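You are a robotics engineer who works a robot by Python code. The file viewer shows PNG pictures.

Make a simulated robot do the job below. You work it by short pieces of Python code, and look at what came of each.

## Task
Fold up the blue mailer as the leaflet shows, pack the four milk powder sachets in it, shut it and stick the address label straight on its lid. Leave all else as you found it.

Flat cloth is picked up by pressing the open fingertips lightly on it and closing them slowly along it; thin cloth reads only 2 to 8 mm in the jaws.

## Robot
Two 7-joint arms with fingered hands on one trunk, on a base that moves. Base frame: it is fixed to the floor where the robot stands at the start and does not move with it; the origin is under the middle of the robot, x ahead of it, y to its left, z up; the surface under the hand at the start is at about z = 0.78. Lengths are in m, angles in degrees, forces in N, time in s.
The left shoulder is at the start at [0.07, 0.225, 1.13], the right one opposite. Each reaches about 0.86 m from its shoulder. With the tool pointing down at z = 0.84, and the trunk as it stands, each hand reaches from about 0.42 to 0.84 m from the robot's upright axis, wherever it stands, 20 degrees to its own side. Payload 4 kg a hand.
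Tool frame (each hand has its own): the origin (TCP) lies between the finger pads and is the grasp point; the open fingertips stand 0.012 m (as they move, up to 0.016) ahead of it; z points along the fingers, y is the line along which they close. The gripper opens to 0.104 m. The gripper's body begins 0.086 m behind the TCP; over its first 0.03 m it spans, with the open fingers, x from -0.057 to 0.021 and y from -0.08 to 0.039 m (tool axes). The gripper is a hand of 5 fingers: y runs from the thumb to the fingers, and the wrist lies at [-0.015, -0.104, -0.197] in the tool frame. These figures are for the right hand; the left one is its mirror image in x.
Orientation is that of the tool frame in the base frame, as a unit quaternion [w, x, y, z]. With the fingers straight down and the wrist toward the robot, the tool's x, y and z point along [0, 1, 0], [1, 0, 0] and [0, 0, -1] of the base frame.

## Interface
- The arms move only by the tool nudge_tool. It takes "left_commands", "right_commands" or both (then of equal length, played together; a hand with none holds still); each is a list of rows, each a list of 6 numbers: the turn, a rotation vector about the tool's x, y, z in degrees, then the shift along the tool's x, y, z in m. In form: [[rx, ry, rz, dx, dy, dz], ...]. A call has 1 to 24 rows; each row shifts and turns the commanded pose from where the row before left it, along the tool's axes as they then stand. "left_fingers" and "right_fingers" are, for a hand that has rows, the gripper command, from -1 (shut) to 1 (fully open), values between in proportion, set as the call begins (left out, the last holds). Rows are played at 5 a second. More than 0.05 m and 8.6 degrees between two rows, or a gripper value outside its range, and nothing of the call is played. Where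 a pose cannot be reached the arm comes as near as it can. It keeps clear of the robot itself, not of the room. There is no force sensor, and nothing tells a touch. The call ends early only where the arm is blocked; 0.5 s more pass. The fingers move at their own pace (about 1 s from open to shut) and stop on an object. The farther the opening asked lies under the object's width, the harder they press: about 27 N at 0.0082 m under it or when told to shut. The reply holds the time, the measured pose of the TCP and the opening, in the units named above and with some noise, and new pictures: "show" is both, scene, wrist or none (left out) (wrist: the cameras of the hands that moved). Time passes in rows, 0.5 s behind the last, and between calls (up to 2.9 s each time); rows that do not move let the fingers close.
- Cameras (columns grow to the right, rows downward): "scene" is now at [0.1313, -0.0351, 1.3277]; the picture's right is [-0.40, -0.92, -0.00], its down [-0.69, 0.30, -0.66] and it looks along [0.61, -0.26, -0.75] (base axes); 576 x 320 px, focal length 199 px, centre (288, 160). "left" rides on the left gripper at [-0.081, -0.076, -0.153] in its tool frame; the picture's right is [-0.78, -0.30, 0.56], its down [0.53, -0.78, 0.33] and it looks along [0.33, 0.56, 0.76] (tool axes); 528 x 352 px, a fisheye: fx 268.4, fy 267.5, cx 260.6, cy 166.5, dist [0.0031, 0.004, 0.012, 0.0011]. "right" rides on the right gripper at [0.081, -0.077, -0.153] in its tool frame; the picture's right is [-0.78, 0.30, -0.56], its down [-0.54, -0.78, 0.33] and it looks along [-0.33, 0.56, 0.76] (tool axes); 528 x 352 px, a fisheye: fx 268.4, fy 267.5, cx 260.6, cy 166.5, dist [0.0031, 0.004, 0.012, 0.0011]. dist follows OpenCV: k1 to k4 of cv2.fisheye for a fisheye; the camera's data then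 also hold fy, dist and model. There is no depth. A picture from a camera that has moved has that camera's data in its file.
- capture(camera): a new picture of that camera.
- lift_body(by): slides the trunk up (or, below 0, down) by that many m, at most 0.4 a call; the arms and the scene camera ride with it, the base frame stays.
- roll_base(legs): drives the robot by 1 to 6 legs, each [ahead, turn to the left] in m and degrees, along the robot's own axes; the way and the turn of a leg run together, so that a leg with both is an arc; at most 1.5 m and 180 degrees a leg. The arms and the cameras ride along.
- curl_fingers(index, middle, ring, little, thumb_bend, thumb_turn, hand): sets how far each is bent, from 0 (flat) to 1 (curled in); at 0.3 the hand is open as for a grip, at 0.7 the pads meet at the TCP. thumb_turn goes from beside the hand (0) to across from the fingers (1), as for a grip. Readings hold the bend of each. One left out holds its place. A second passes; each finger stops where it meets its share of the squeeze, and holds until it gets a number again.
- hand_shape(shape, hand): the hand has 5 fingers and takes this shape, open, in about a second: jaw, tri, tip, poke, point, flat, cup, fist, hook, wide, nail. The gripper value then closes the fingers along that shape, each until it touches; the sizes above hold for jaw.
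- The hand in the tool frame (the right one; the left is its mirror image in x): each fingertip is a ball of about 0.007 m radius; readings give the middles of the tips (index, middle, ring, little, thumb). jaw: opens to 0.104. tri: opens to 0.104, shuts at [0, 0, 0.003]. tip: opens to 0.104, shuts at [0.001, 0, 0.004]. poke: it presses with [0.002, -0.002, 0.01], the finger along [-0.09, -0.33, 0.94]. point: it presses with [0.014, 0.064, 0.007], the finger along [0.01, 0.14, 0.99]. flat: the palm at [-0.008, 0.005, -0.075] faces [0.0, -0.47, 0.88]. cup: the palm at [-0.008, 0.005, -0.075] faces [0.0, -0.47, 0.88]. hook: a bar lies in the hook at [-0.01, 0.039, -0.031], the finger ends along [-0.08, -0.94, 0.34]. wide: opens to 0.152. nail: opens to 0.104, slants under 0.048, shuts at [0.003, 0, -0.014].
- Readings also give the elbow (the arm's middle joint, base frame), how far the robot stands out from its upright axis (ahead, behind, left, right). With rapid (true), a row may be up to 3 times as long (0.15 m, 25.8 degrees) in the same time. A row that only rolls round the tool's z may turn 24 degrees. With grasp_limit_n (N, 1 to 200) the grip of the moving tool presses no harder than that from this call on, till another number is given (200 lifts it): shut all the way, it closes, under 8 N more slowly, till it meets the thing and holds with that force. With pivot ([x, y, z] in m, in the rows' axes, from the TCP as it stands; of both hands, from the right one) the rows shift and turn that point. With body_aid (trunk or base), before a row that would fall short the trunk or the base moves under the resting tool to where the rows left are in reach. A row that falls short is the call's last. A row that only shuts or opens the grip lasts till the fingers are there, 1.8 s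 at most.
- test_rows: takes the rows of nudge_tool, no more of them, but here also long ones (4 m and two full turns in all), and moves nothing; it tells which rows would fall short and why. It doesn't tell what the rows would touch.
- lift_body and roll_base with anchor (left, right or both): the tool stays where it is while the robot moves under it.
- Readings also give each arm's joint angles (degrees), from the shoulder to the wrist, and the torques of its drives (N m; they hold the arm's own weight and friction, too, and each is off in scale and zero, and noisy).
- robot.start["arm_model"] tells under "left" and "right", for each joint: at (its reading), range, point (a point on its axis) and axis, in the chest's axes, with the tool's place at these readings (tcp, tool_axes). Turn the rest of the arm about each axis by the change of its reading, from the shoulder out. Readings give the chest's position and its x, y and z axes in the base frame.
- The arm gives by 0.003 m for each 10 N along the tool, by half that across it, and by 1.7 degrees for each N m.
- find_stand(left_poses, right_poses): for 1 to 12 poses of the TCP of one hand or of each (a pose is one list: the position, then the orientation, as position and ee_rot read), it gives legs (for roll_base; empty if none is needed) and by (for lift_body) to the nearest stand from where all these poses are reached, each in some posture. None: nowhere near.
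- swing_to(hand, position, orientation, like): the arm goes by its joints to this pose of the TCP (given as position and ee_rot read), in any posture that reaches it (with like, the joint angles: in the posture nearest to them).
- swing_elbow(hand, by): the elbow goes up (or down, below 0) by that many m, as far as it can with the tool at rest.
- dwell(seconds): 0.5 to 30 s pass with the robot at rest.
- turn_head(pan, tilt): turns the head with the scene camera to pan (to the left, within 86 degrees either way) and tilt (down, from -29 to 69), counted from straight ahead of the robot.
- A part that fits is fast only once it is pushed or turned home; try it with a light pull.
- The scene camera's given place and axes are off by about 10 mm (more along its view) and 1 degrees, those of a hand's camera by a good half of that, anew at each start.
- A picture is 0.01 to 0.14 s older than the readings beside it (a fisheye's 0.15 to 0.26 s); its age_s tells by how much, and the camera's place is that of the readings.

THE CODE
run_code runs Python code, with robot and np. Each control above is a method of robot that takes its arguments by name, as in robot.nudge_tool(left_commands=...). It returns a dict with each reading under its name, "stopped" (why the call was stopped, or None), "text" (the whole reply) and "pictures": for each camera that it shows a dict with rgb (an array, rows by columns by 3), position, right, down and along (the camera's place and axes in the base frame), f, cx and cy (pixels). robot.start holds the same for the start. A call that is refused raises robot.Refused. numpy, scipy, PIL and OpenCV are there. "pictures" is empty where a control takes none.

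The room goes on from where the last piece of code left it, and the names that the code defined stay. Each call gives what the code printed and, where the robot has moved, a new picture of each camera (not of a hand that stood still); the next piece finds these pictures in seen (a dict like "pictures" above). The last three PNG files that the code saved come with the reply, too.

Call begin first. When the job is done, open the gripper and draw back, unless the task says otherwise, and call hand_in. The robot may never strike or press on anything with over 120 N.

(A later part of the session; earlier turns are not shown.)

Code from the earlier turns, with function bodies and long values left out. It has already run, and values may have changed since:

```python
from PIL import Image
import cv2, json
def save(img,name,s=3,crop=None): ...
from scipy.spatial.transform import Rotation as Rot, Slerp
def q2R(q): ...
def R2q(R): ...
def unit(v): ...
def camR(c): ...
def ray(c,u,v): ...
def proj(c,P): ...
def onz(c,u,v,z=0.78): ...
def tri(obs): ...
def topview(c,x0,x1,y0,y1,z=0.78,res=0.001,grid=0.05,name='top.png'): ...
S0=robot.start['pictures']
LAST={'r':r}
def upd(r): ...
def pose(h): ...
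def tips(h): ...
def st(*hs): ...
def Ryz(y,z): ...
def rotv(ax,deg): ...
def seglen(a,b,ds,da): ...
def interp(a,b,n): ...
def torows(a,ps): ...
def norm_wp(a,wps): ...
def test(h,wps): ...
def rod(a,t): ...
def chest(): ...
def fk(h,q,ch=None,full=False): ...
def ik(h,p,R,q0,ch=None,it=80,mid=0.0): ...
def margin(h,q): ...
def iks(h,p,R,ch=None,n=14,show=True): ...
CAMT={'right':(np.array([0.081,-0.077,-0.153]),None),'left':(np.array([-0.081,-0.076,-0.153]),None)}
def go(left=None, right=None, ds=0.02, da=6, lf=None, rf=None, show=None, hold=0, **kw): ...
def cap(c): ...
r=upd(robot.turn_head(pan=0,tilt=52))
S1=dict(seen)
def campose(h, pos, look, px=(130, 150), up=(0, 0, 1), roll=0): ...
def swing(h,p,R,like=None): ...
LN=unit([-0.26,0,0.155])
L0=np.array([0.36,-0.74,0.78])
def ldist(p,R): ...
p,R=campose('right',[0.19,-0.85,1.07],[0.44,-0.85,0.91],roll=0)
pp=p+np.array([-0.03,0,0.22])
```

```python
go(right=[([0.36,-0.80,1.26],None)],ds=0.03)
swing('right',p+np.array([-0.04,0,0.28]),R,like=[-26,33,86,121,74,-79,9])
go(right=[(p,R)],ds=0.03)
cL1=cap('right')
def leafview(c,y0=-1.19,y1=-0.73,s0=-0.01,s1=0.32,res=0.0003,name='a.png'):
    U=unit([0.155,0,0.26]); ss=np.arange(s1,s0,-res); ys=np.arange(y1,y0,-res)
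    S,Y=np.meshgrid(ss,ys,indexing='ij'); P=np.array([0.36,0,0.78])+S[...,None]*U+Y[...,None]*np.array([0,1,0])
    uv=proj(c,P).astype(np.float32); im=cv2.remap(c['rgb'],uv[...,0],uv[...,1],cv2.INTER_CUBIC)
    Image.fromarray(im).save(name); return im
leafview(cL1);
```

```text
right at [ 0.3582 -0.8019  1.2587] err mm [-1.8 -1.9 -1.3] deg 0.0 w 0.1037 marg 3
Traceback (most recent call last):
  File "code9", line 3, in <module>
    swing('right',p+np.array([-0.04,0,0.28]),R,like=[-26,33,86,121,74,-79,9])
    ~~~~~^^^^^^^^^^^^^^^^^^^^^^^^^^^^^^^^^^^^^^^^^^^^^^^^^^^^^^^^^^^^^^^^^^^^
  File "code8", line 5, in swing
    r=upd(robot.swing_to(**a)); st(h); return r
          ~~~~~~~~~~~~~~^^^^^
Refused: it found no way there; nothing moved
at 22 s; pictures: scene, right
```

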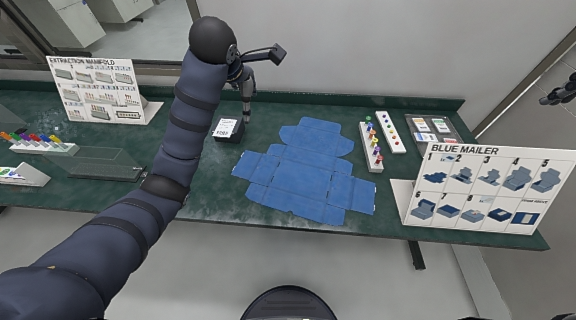

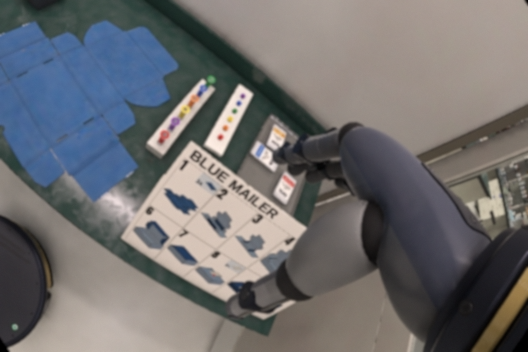

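```python
st('right')
print(test('right',[(p+np.array([-0.02,0,0.25]),R),(p,R)]))
for roll in (30,60):
    p2,R2=campose('right',[0.19,-0.85,1.07],[0.44,-0.85,0.91],roll=roll)
    print(p2,ldist(p2,R2),test('right',[(p2+np.array([0.02,0,0.25]),R2),(p2,R2)]))
```

```text
right p [ 0.3582 -0.8019  1.2587] y [1.   0.07 0.  ] z [ 0. -0. -1.] w 0.1037 q [49.2, 117.6, -30.3, 115.9, -70.8, 64.7, -168.8] elb [-0.0433, -0.8806, 1.3832]
every row is in reach
right fingertips at the last pose, as now bent (base frame): [[0.351, -0.962, 0.971], [0.346, -0.977, 0.964], [0.337, -0.991, 0.96], [0.32, -1.006, 0.969], [0.261, -0.906, 0.92]]
[ 0.2825 -0.9051  0.9138] 0.10815317092989077 every row is in reach
right fingertips at the last pose, as now bent (base frame): [[0.32, -0.948, 0.923], [0.312, -0.956, 0.91], [0.3, -0.965, 0.902], [0.278, -0.977, 0.905], [0.252, -0.854, 0.906]]
[ 0.2735 -0.8569  0.8998] 0.10951377674369445 every row is in reach
right fingertips at the last pose, as now bent (base frame): [[0.297, -0.907, 0.887], [0.287, -0.907, 0.873], [0.274, -0.908, 0.862], [0.25, -0.913, 0.861], [0.258, -0.8, 0.916]]
at 22 s; pictures: scene
```

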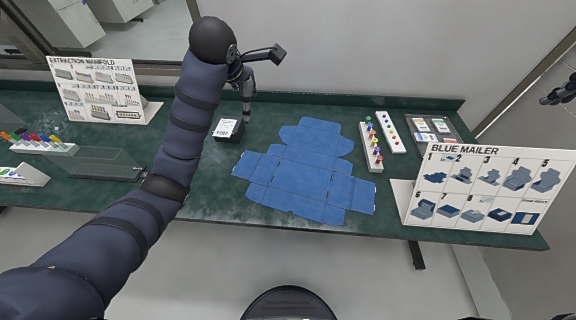

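```python
go(right=[(p+np.array([-0.02,0,0.25]),R),(p,R)],ds=0.03)
cL1=cap('right')
def leafview(c,y0=-1.19,y1=-0.73,s0=-0.01,s1=0.32,res=0.0003,name='a.png'):
    U=unit([0.155,0,0.26]); ss=np.arange(s1,s0,-res); ys=np.arange(y1,y0,-res)
    S,Y=np.meshgrid(ss,ys,indexing='ij'); P=np.array([0.36,0,0.78])+S[...,None]*U+Y[...,None]*np.array([0,1,0])
    uv=proj(c,P).astype(np.float32); im=cv2.remap(c['rgb'],uv[...,0],uv[...,1],cv2.INTER_CUBIC)
    Image.fromarray(im).save(name); return im
leafview(cL1); st('right')
```

```text
right at [ 0.3036 -0.9376  0.9464] err mm [0.3 1.  0.2] deg 0.2 w 0.1037 marg 5
right p [ 0.3036 -0.9376  0.9464] y [ 0.74 -0.52  0.42] z [ 0.56  0.13 -0.82] w 0.1037 q [86.7, 122.6, -131.5, 106.7, -88.0, -19.6, -166.9] elb [-0.1086, -0.8744, 1.2733]
at 26 s; pictures: scene, right, a.png
```

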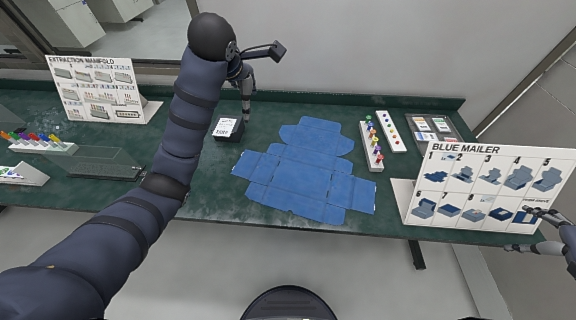

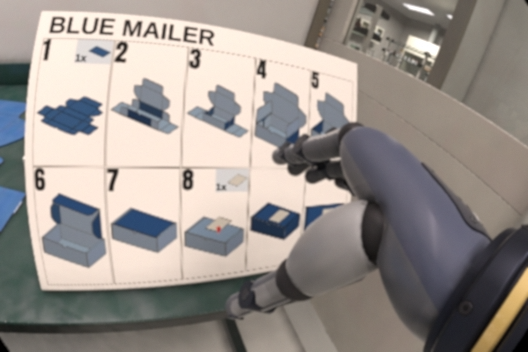

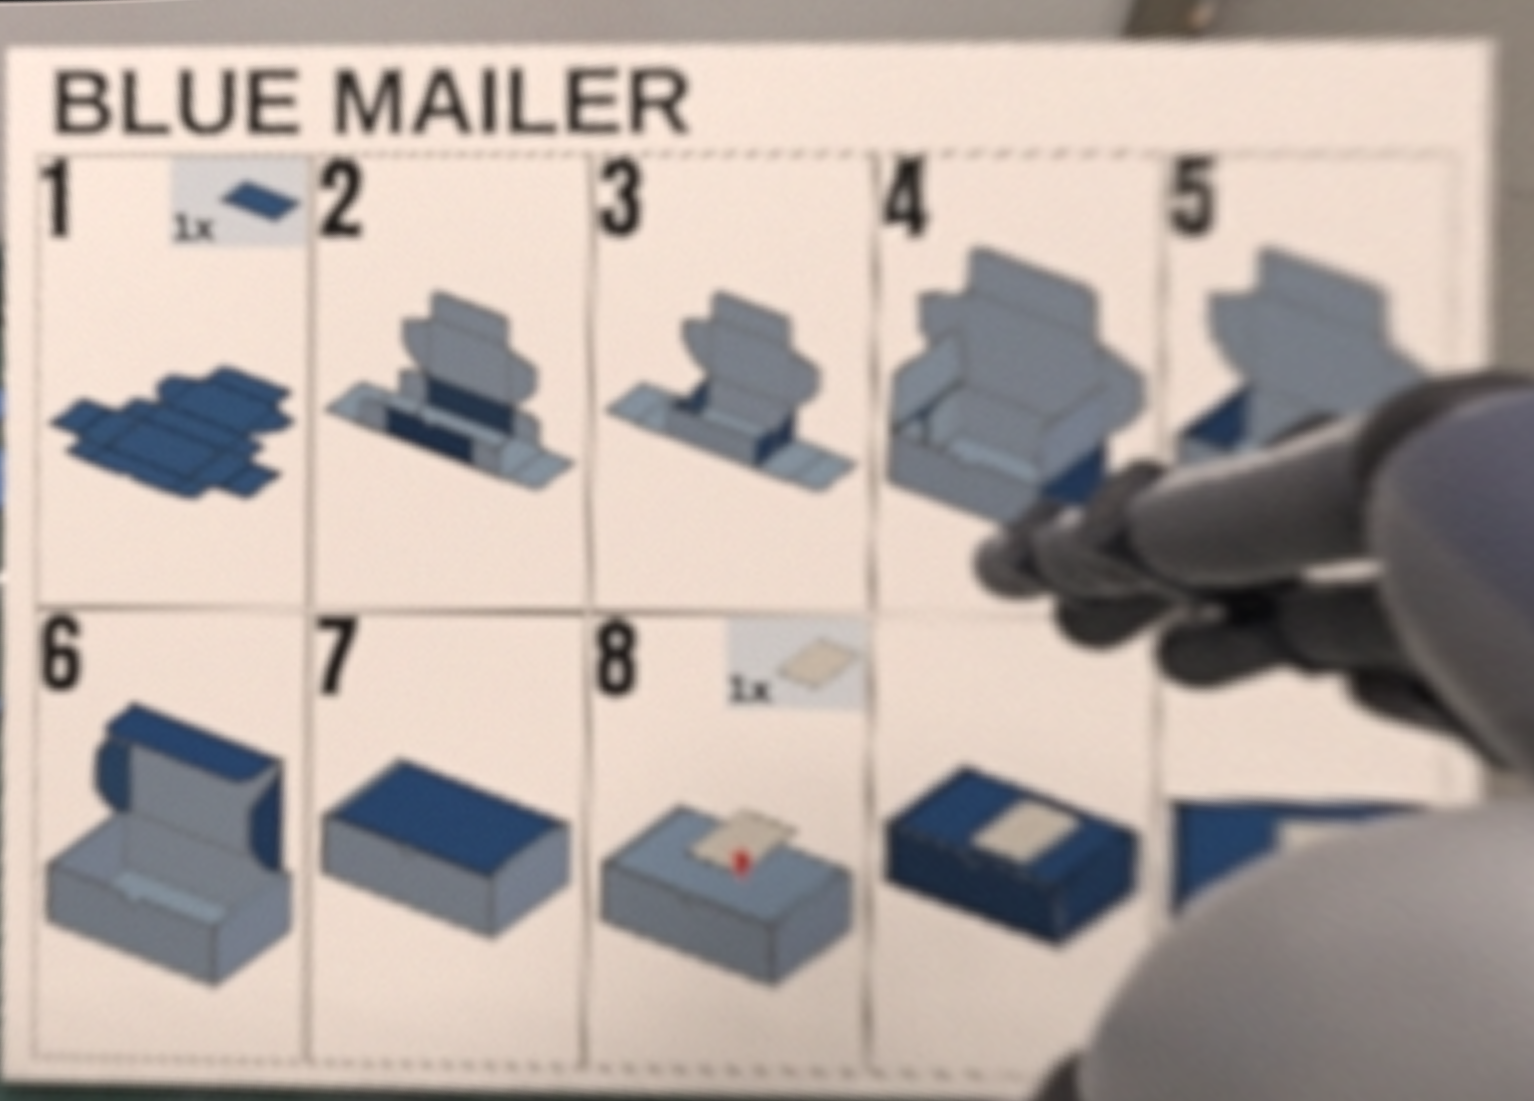

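```python
p3,R3=campose('right',[0.235,-1.05,1.05],[0.44,-1.07,0.91],roll=0); print(p3,ldist(p3,R3))
t=test('right',[(p3,R3)]); print(t)
if 'every row' in t:
    go(right=[(p3,R3)])
    cL2=cap('right'); leafview(cL2,y0=-1.2,y1=-0.9,res=0.00028); st('right')
```

```text
[ 0.3357 -1.1489  0.9231] 0.06774069576195257
every row is in reach
right fingertips at the last pose, as now bent (base frame): [[0.382, -1.177, 0.946], [0.375, -1.192, 0.939], [0.365, -1.206, 0.936], [0.347, -1.218, 0.945], [0.297, -1.113, 0.898]]
right at [ 0.3384 -1.1478  0.9207] err mm [ 2.7  1.1 -2.4] deg 0.7 w 0.1037 marg 6
right p [ 0.3384 -1.1478  0.9207] y [ 0.7  -0.59  0.4 ] z [ 0.55  0.09 -0.83] w 0.1037 q [64.9, 88.0, -140.5, 48.4, -100.3, -45.3, -107.1] elb [0.073, -0.9056, 1.2536]
at 29 s; pictures: scene, right, a.png
```

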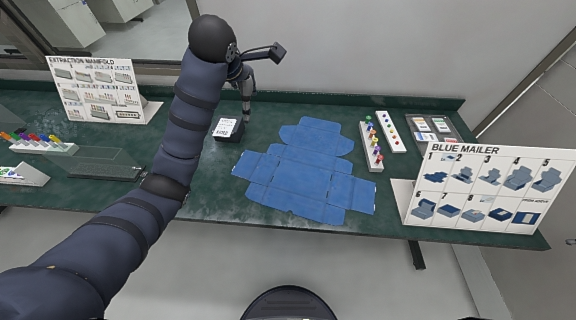

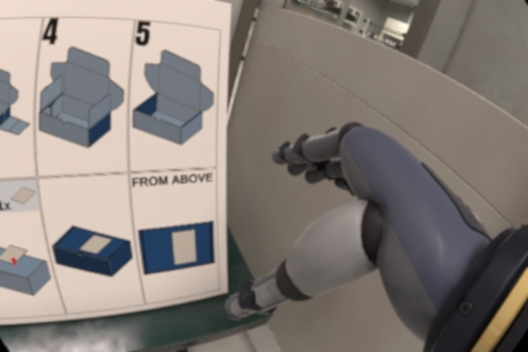

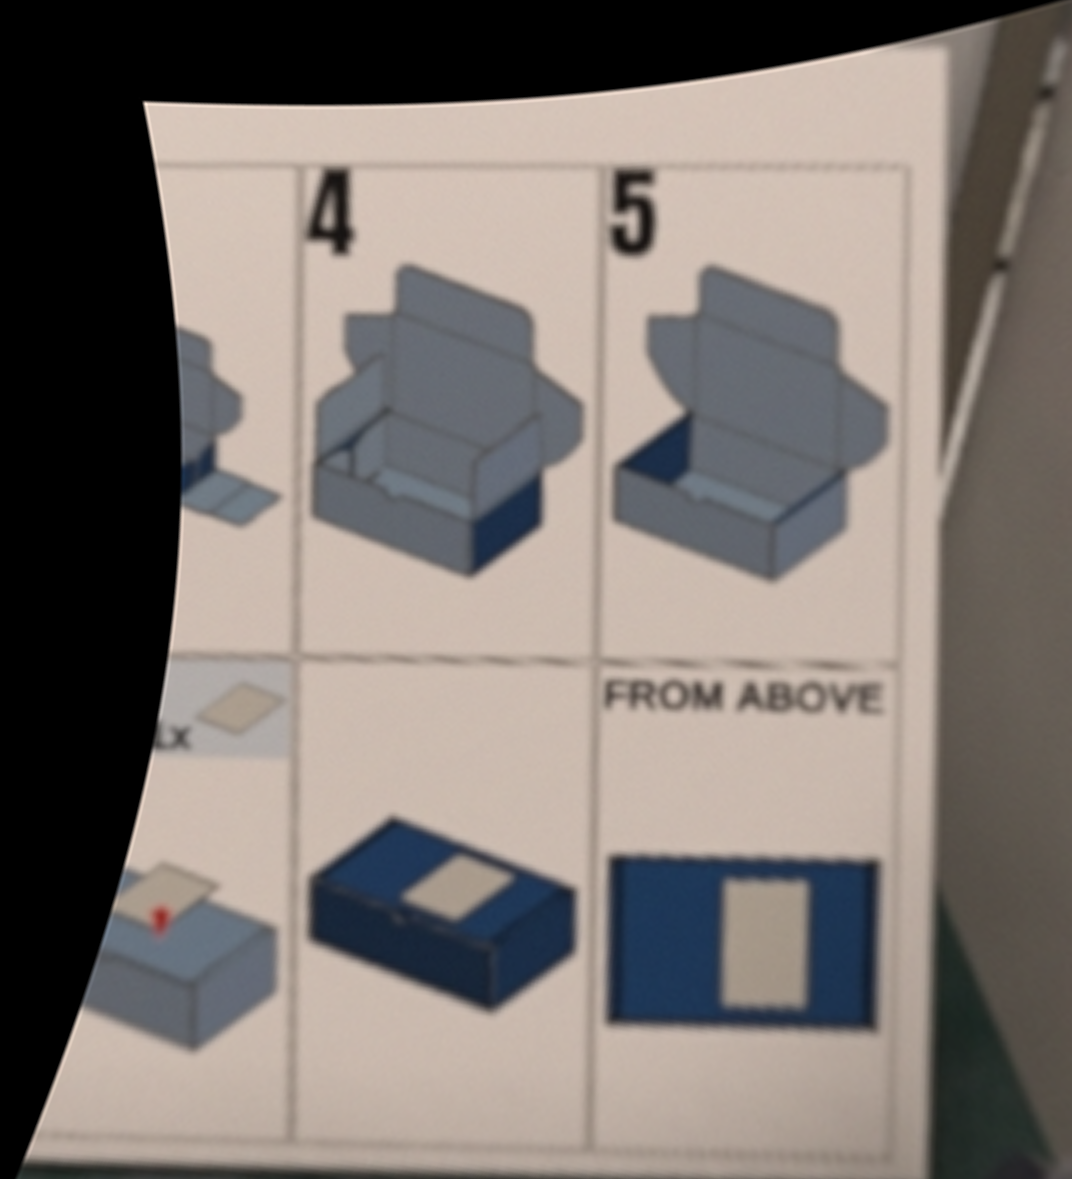

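```python
go(right=[(p,R),(p+np.array([-0.02,0.02,0.25]),R)],ds=0.03)
RD=Ryz([1,0,0],[0,0,-1])
st('right')
print(test('right',[([0.42,-0.62,1.2],RD),([0.48,-0.55,1.05],RD)]))
iks('right',[0.48,-0.55,1.05],RD);
```

```text
right at [ 0.285  -0.9142  1.1972] err mm [1.7 4.4 1. ] deg 0.8 w 0.1037 marg 2
right p [ 0.285  -0.9142  1.1972] y [ 0.74 -0.53  0.42] z [ 0.56  0.12 -0.82] w 0.1037 q [77.0, 144.9, -82.5, 126.4, -79.7, 17.3, -157.2] elb [-0.2018, -0.8009, 1.3401]
every row is in reach
right fingertips at the last pose, as now bent (base frame): [[0.535, -0.544, 1.049], [0.536, -0.561, 1.048], [0.536, -0.578, 1.052], [0.534, -0.593, 1.071], [0.418, -0.551, 1.049]]
   [ 71.  59. -74. 123.  48. -79.  67.] m 21 elbow [ 0.23 -0.84  1.23]
   [  87.   60.  -93.  123. -129.   73. -107.] m 21 elbow [ 0.23 -0.84  1.27]
   [-51. 135.  35. 123.  55. -48.  94.] m 12 elbow [ 0.25 -0.79  1.42]
   [ 30. -22.  17. 123. 158. 107. 156.] m 1 elbow [ 0.2  -0.45  1.02]
at 33 s; pictures: scene, right
```

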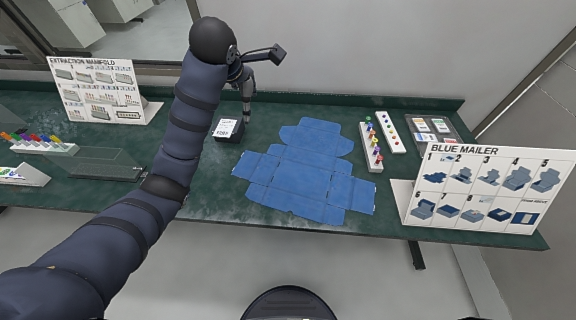

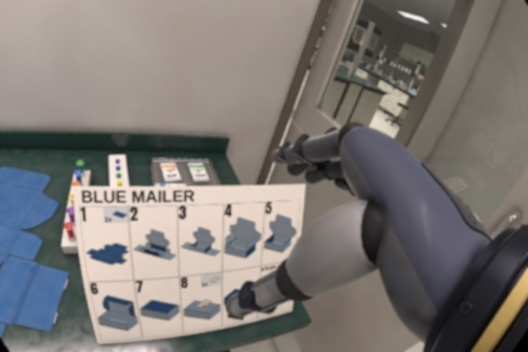

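```python
go(right=[([0.42,-0.62,1.2],RD),([0.5,-0.55,1.12],RD)],ds=0.03); st('right')
try: swing('right',[0.52,-0.55,1.10],RD,like=[71,59,-74,123,48,-79,67])
except Exception as e: print(e)
```

```text
right at [ 0.4986 -0.5502  1.1213] err mm [-1.4 -0.2  1.3] deg 0.3 w 0.1037 marg 18
right p [ 0.4986 -0.5502  1.1213] y [1. 0. 0.] z [ 0. -0. -1.] w 0.1037 q [61.8, 50.2, -46.6, 118.7, -129.6, 96.8, -126.0] elb [0.2535, -0.8049, 1.1813]
right p [ 0.5208 -0.5494  1.1002] y [ 1. -0. -0.] z [-0.  0. -1.] w 0.1037 q [76.2, 54.7, -69.0, 114.1, 54.6, -83.5, 60.1] elb [0.2543, -0.8217, 1.2345]
at 42 s; pictures: scene, right
```

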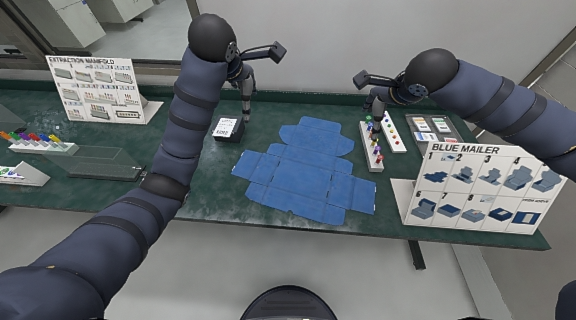

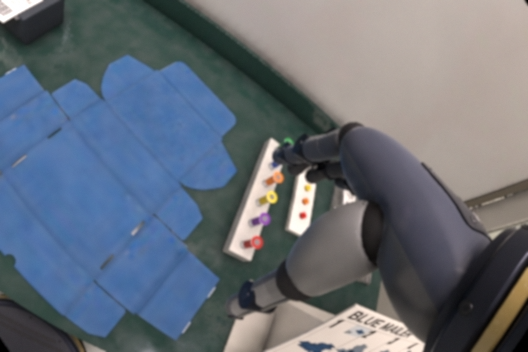

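```python
def handpts(h,p,R):
    s=1 if h=='right' else -1
    P=np.array([[0.006,0.059,0.003],[-0.043,0.057,-0.019],[0,-0.06,0.002],[-0.015,-0.104,-0.197],[0.081,-0.077,-0.153],[-0.058,-0.03,-0.1]])*[s,1,1]
    return p+P@R.T
for roll in (0,30,-30,60):
    p,R=campose('left',[0.27,-0.17,0.87],[0.55,-0.35,0.78],px=(400,170),roll=roll)
    print(roll,p,R[:,1],R[:,2]); print(handpts('left',p,R).round(3)); print(test('left',[(p+[0.05,0,0.15],R),(p,R)]).split('\n')[0])
```

```text
0 [ 0.4447 -0.171   0.7964] [0.723  0.1683 0.6699] [ 0.6379 -0.5347 -0.5541]
[[ 0.488 -0.168  0.837]
 [ 0.485 -0.116  0.824]
 [ 0.403 -0.182  0.755]
 [ 0.248 -0.071  0.828]
 [ 0.27  -0.169  0.87 ]
 [ 0.375 -0.075  0.803]]
every row is in reach
30 [ 0.458  -0.1751  0.8458] [ 0.5086 -0.2433  0.8259] [ 0.7297 -0.3872 -0.5634]
[[ 0.487 -0.196  0.893]
 [ 0.493 -0.143  0.903]
 [ 0.429 -0.161  0.795]
 [ 0.268 -0.06   0.871]
 [ 0.27  -0.169  0.87 ]
 [ 0.396 -0.078  0.876]]
every row is in reach
-30 [ 0.4198 -0.1893  0.7554] [0.8144 0.4894 0.3118] [ 0.58   -0.6707 -0.4622]
[[ 0.47  -0.166  0.777]
 [ 0.455 -0.125  0.746]
 [ 0.372 -0.22   0.736]
 [ 0.221 -0.1    0.802]
 [ 0.27  -0.17   0.869]
 [ 0.336 -0.105  0.744]]
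every row is in reach
60 [ 0.456  -0.2005  0.8904] [ 0.2284 -0.635   0.7379] [ 0.8309 -0.2676 -0.4876]
[[ 0.469 -0.243  0.93 ]
 [ 0.475 -0.2    0.962]
 [ 0.444 -0.163  0.845]
 [ 0.276 -0.071  0.917]
 [ 0.27  -0.169  0.87 ]
 [ 0.395 -0.113  0.944]]
every row is in reach
at 42 s; pictures: scene
```

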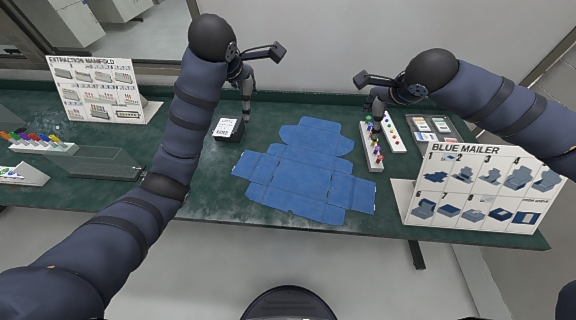

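```python
p,R=campose('left',[0.28,-0.12,0.86],[0.55,-0.35,0.78],px=(400,170),roll=65)
print(handpts('left',p,R).round(3))
t=test('left',[(p+[0.05,0,0.15],R),(p,R)]);print(t)
if 'every row' in t:
    go(left=[(p+[0.05,0,0.15],R),(p,R)],ds=0.03); st('left')
    cA=cap('left')
def rect(c,look,fov=70,W=1400,H=800,name='a.png',up=(0,0,1)):
    pos=np.array(c['position']); z=unit(np.array(look)-pos); x=unit(np.cross(z,up)); y=np.cross(z,x); f=W/2/np.tan(np.radians(fov/2))
    u,v=np.meshgrid(np.arange(W)-W/2,np.arange(H)-H/2); D=u[...,None]*x+v[...,None]*y+f*z
    uv=proj(c,pos+D/f).astype(np.float32); im=cv2.remap(c['rgb'],uv[...,0],uv[...,1],cv2.INTER_CUBIC)
    if name: Image.fromarray(im).save(name)
    return dict(rgb=im,position=pos,right=x,down=y,along=z,f=f,cx=W/2,cy=H/2)
vA=rect(cA,[0.55,-0.35,0.78],fov=85)
```

```text
[[ 0.46  -0.225  0.932]
 [ 0.469 -0.185  0.966]
 [ 0.455 -0.139  0.85 ]
 [ 0.297 -0.025  0.912]
 [ 0.28  -0.119  0.86 ]
 [ 0.406 -0.086  0.947]]
every row is in reach
left fingertips at the last pose, as now bent (base frame): [[0.459, -0.224, 0.931], [0.469, -0.214, 0.94], [0.476, -0.203, 0.952], [0.469, -0.185, 0.966], [0.454, -0.139, 0.85]]
left at [ 0.4556 -0.1811  0.893 ] err mm [-1.1 -1.3 -0.8] deg 0.3 w 0.1038 marg 54
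left p [ 0.4556 -0.1811  0.893 ] y [ 0.06 -0.69  0.72] z [ 0.82 -0.38 -0.43] w 0.1038 q [19.9, 50.6, -62.2, 90.4, 29.8, 35.1, -18.1] elb [0.074, 0.1199, 1.0703]
at 47 s; pictures: scene, left, a.png
```

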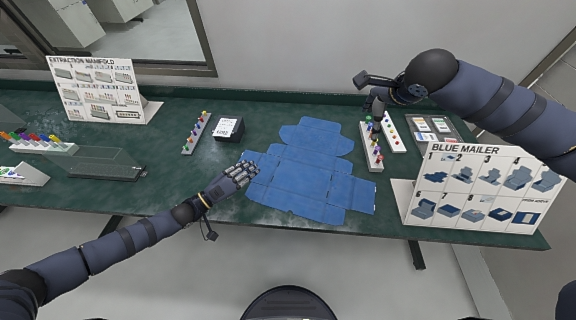

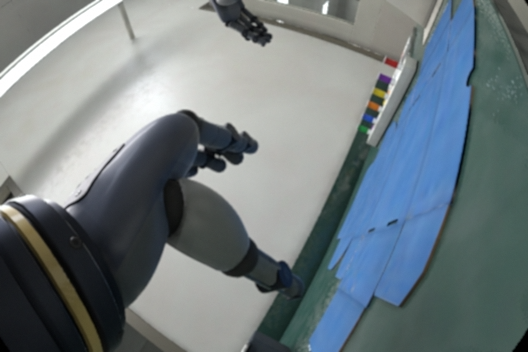

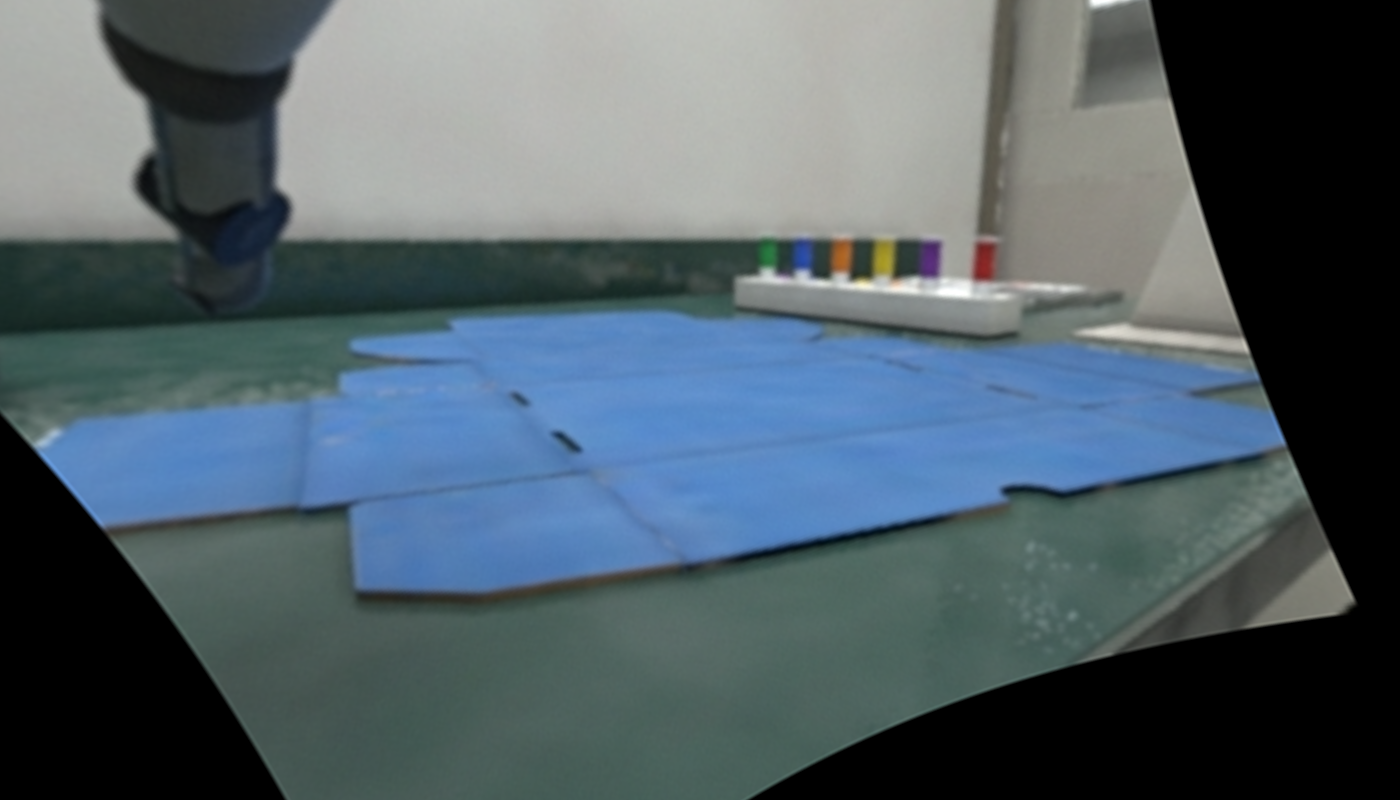

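```python
VIEWS=[]
def capv(cam):
    c=cap(cam); c['cam']=cam
    if cam!='scene': c['tool']=pose(cam)
    return c
cA['cam']='left'; cA['tool']=pose('left'); VIEWS.append(cA)
go(left=[(p+[0.05,0,0.15],R)],ds=0.03)
cands=[]
for pos,look,up in [([0.42,-0.27,1.10],[0.53,-0.33,0.78],(1,0,0)),([0.60,-0.30,1.08],[0.72,-0.38,0.78],(1,0,0)),([0.45,-0.12,1.0],[0.56,-0.2,0.78],(1,0,0))]:
    p,R=campose('left',pos,look,px=(385,176),up=up,roll=0); print(p,R[:,1],R[:,2],handpts('left',p,R)[:,2].min()); cands.append((p,R))
print(test('left',cands))
```

```text
left at [ 0.5074 -0.1774  1.0452] err mm [0.7 2.4 1.4] deg 0.3 w 0.1038 marg 38
[ 0.4462 -0.2178  0.9196] [ 0.8557  0.4923 -0.1594] [ 0.0179 -0.3359 -0.9416] 0.9091593923657854
[ 0.6334 -0.2612  0.8974] [ 0.8577  0.4884 -0.1604] [ 0.0603 -0.4054 -0.9121] 0.8875019363300733
[ 0.495  -0.0965  0.8173] [ 0.8576  0.4931 -0.1459] [ 0.1295 -0.4818 -0.8666] 0.8049580812414954
every row is in reach
left fingertips at the last pose, as now bent (base frame): [[0.548, -0.074, 0.808], [0.54, -0.062, 0.799], [0.532, -0.047, 0.794], [0.52, -0.029, 0.803], [0.444, -0.127, 0.823]]
at 49 s; pictures: scene, left
```

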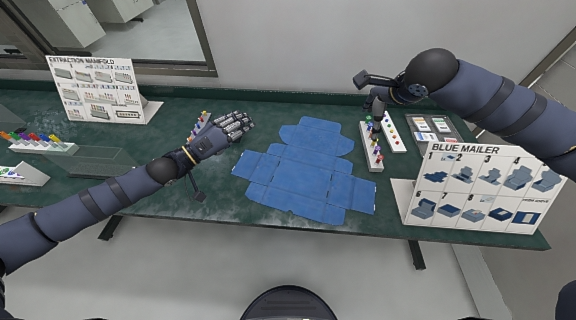

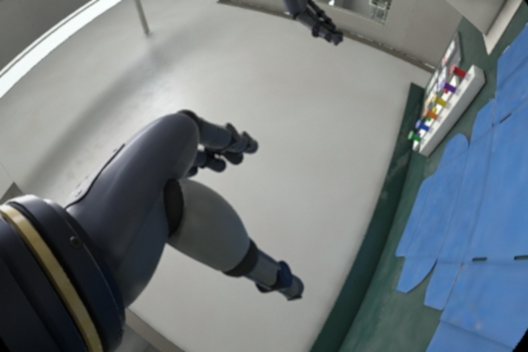

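```python
cands[2]=(cands[2][0]+[0,0,0.04],cands[2][1])
go(left=[([0.47,-0.17,1.0],cands[0][1])],ds=0.03)
for w in cands:
    go(left=[w],ds=0.03,hold=1); VIEWS.append(capv('left'))
go(left=[([0.48,-0.05,1.0],RD)],ds=0.03,hold=1); VIEWS.append(capv('left'))
cr=[]
for pos,look,up in [([0.42,-0.42,1.10],[0.52,-0.42,0.78],(1,0,0)),([0.60,-0.42,1.08],[0.72,-0.44,0.78],(1,0,0)),([0.42,-0.5,1.04],[0.5,-0.52,0.78],(1,0,0))]:
    p,R=campose('right',pos,look,px=(140,176),up=up,roll=0); print(p,R[:,1],R[:,2],handpts('right',p,R)[:,2].min()); cr.append((p,R))
print(test('right',cr))
save(np.vstack([np.hstack([VIEWS[1]['rgb'],VIEWS[2]['rgb']]),np.hstack([VIEWS[3]['rgb'],VIEWS[4]['rgb']])]),'a.png',1.7)
```

```text
left at [ 0.4716 -0.1712  0.9993] err mm [ 1.6 -1.2 -0.7] deg 0.2 w 0.1038 marg 10
left at [ 0.4458 -0.218   0.9189] err mm [-0.4 -0.2 -0.7] deg 0.4 w 0.1038 marg 21
left at [ 0.6316 -0.2611  0.8992] err mm [-1.8  0.1  1.8] deg 0.3 w 0.1038 marg 30
left at [ 0.4939 -0.0976  0.8574] err mm [-1.1 -1.1  0.1] deg 0.3 w 0.1038 marg 45
left at [ 0.483  -0.0471  1.0001] err mm [3.  2.9 0.1] deg 0.5 w 0.1038 marg 33
[ 0.4438 -0.5024  0.9307] [ 0.8553 -0.5097 -0.0937] [-0.0063  0.1705 -0.9853] 0.9230963876632766
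[ 0.6367 -0.5133  0.9189] [ 0.8599 -0.5104  0.0062] [ 0.0694  0.1048 -0.992 ] 0.9165420947638911
[ 0.4429 -0.5951  0.8774] [ 0.8548 -0.5157 -0.0588] [-0.0114  0.0945 -0.9954] 0.8714156640372346
every row is in reach
right fingertips at the last pose, as now bent (base frame): [[0.495, -0.62, 0.871], [0.487, -0.635, 0.869], [0.479, -0.65, 0.871], [0.469, -0.664, 0.889], [0.392, -0.565, 0.878]]
at 61 s; pictures: scene, left, a.png
```

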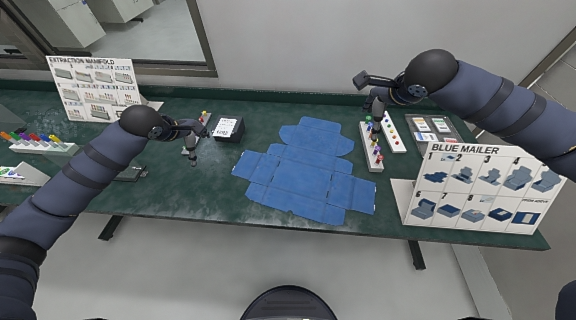

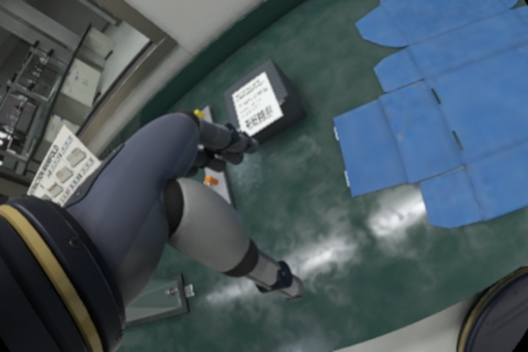

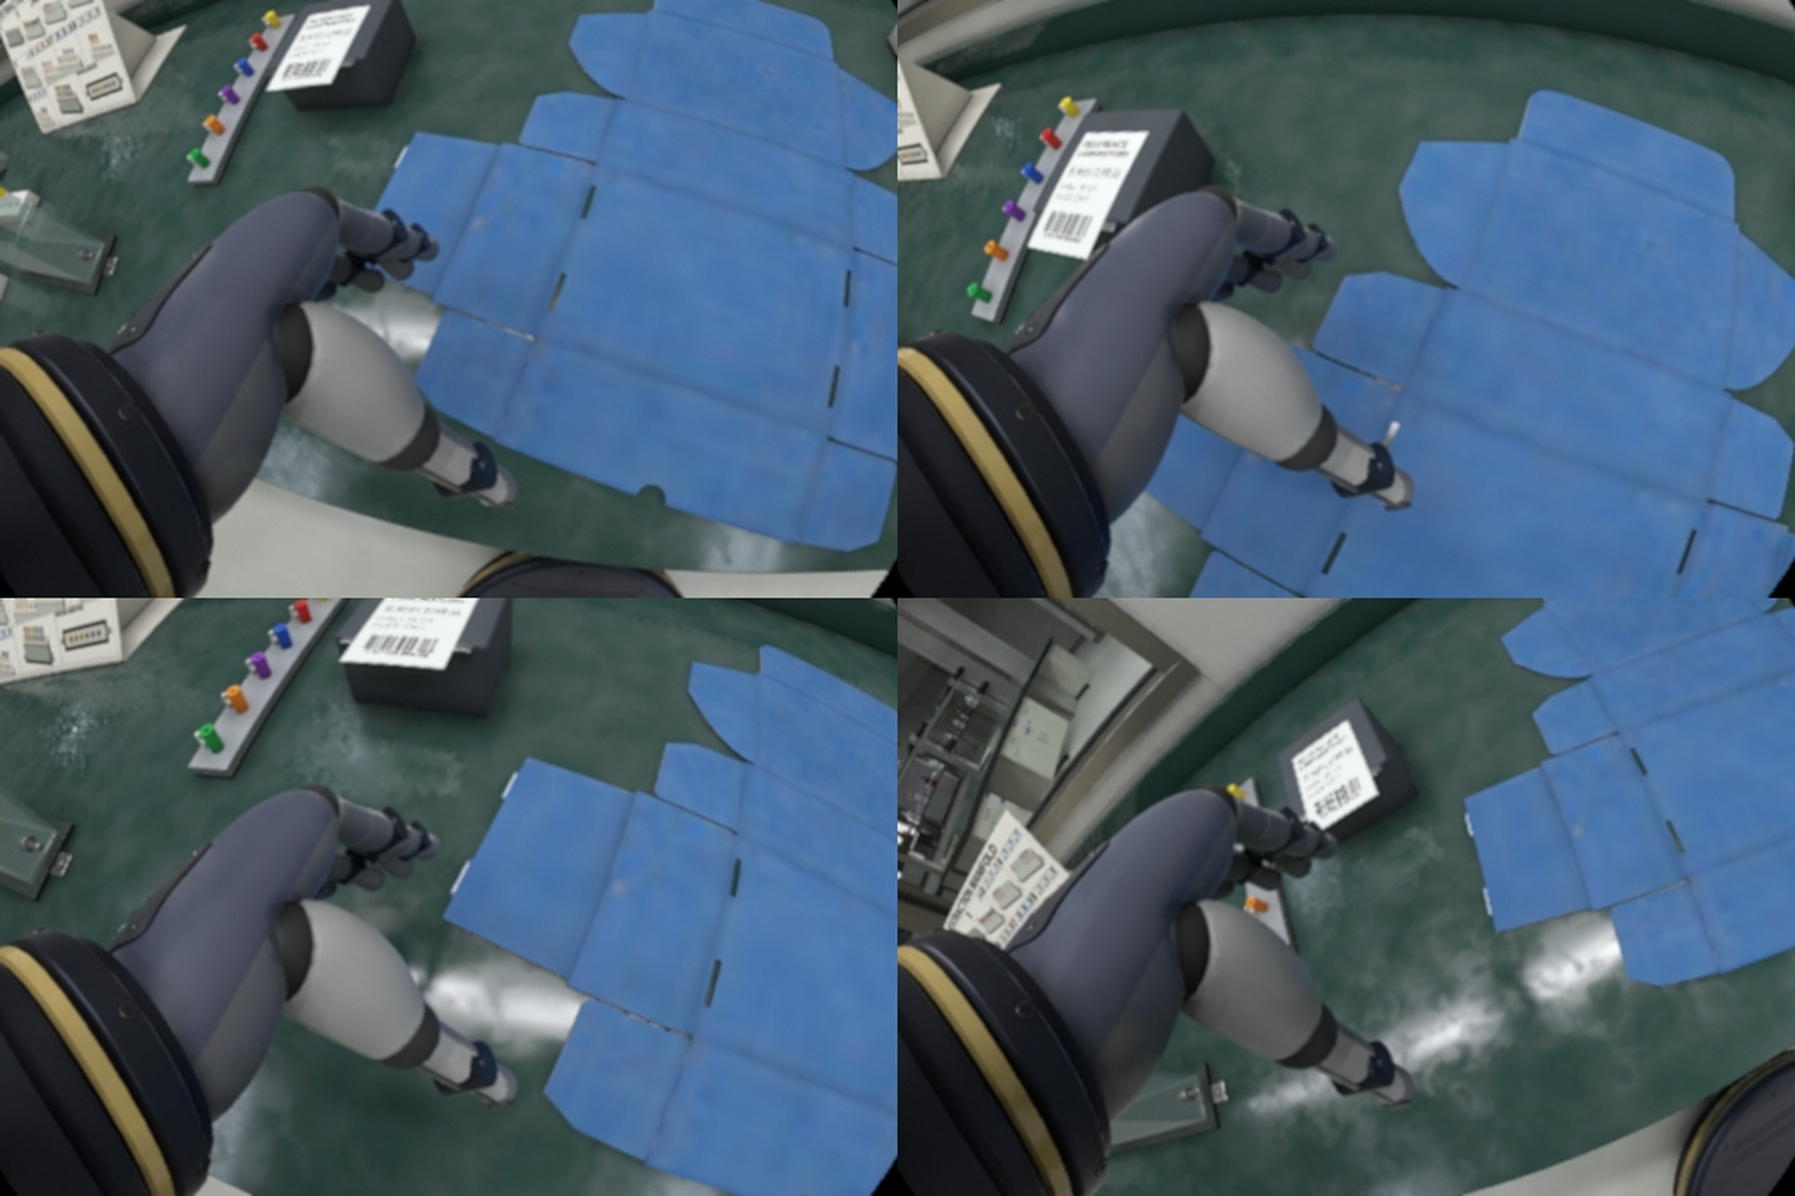

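```python
go(right=[([0.48,-0.5,1.02],cr[0][1])],ds=0.03)
for w in cr:
    go(right=[w],ds=0.03,hold=1); VIEWS.append(capv('right')); st('right')
go(right=[([0.46,-0.58,1.08],RD)],ds=0.03,hold=1); VIEWS.append(capv('right'))
VIEWS.append(capv('scene'))
def Bframe(x,y,deg,z=0.78):
    return np.array([x,y,z]),rotv([0,0,1],deg)
def planeview(c,O,R,x0,x1,y0,y1,z=0.0,res=0.0005,grid=0.02,name=None):
    xs=np.arange(x1,x0,-res); ys=np.arange(y1,y0,-res)
    X,Y=np.meshgrid(xs,ys,indexing='ij'); P=O+np.stack([X,Y,np.full_like(X,z)],-1)@R.T
    uv=proj(c,P).astype(np.float32); im=cv2.remap(c['rgb'],uv[...,0],uv[...,1],cv2.INTER_CUBIC).copy()
    if grid:
        for x in np.arange(np.ceil(x0/grid)*grid,x1,grid):
            r=int(round((x1-x)/res)); cv2.line(im,(0,r),(12,r),(255,255,0),1); cv2.putText(im,'%d'%round(x*1000),(14,r+4),0,0.4,(255,255,0),1)
        for y in np.arange(np.ceil(y0/grid)*grid,y1,grid):
            r=int(round((y1-y)/res)); cv2.line(im,(r,0),(r,12),(255,255,0),1); cv2.putText(im,'%d'%round(y*1000),(r-12,24),0,0.35,(255,255,0),1)
    if name: Image.fromarray(im).save(name)
    return im
O,RB=Bframe(0.53,-0.378,-14)
planeview(VIEWS[1],O,RB,-0.2,0.42,-0.32,0.32,z=0.002,name='a.png');
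planeview(VIEWS[5],O,RB,-0.2,0.42,-0.32,0.32,z=0.002,name='b.png');
```

```text
right at [ 0.479  -0.4981  1.02  ] err mm [-1.   1.9  0. ] deg 0.3 w 0.1037 marg 17
right at [ 0.4437 -0.5045  0.9284] err mm [-0.1 -2.1 -2.3] deg 0.3 w 0.1037 marg 24
right p [ 0.4437 -0.5045  0.9284] y [ 0.86 -0.51 -0.1 ] z [-0.01  0.17 -0.98] w 0.1037 q [55.3, 47.2, -78.1, 120.2, 30.7, -91.0, 108.2] elb [0.2493, -0.7911, 1.1459]
right at [ 0.6367 -0.5139  0.9219] err mm [-0.  -0.6  3. ] deg 0.2 w 0.1037 marg 42
right p [ 0.6367 -0.5139  0.9219] y [ 0.86 -0.51  0.  ] z [ 0.07  0.11 -0.99] w 0.1037 q [64.0, 31.3, -77.0, 77.9, 31.5, -73.5, 89.6] elb [0.3125, -0.7137, 1.1539]
right at [ 0.4428 -0.5955  0.8769] err mm [-0.1 -0.4 -0.5] deg 0.6 w 0.1037 marg 27
right p [ 0.4428 -0.5955  0.8769] y [ 0.86 -0.51 -0.05] z [-0.    0.09 -1.  ] w 0.1037 q [49.2, 57.8, -80.5, 116.6, 24.1, -79.1, 104.3] elb [0.2036, -0.8373, 1.1558]
right at [ 0.4625 -0.5799  1.0784] err mm [ 2.5  0.1 -1.6] deg 0.6 w 0.1037 marg 18
at 70 s; pictures: scene, right, a.png, b.png
```

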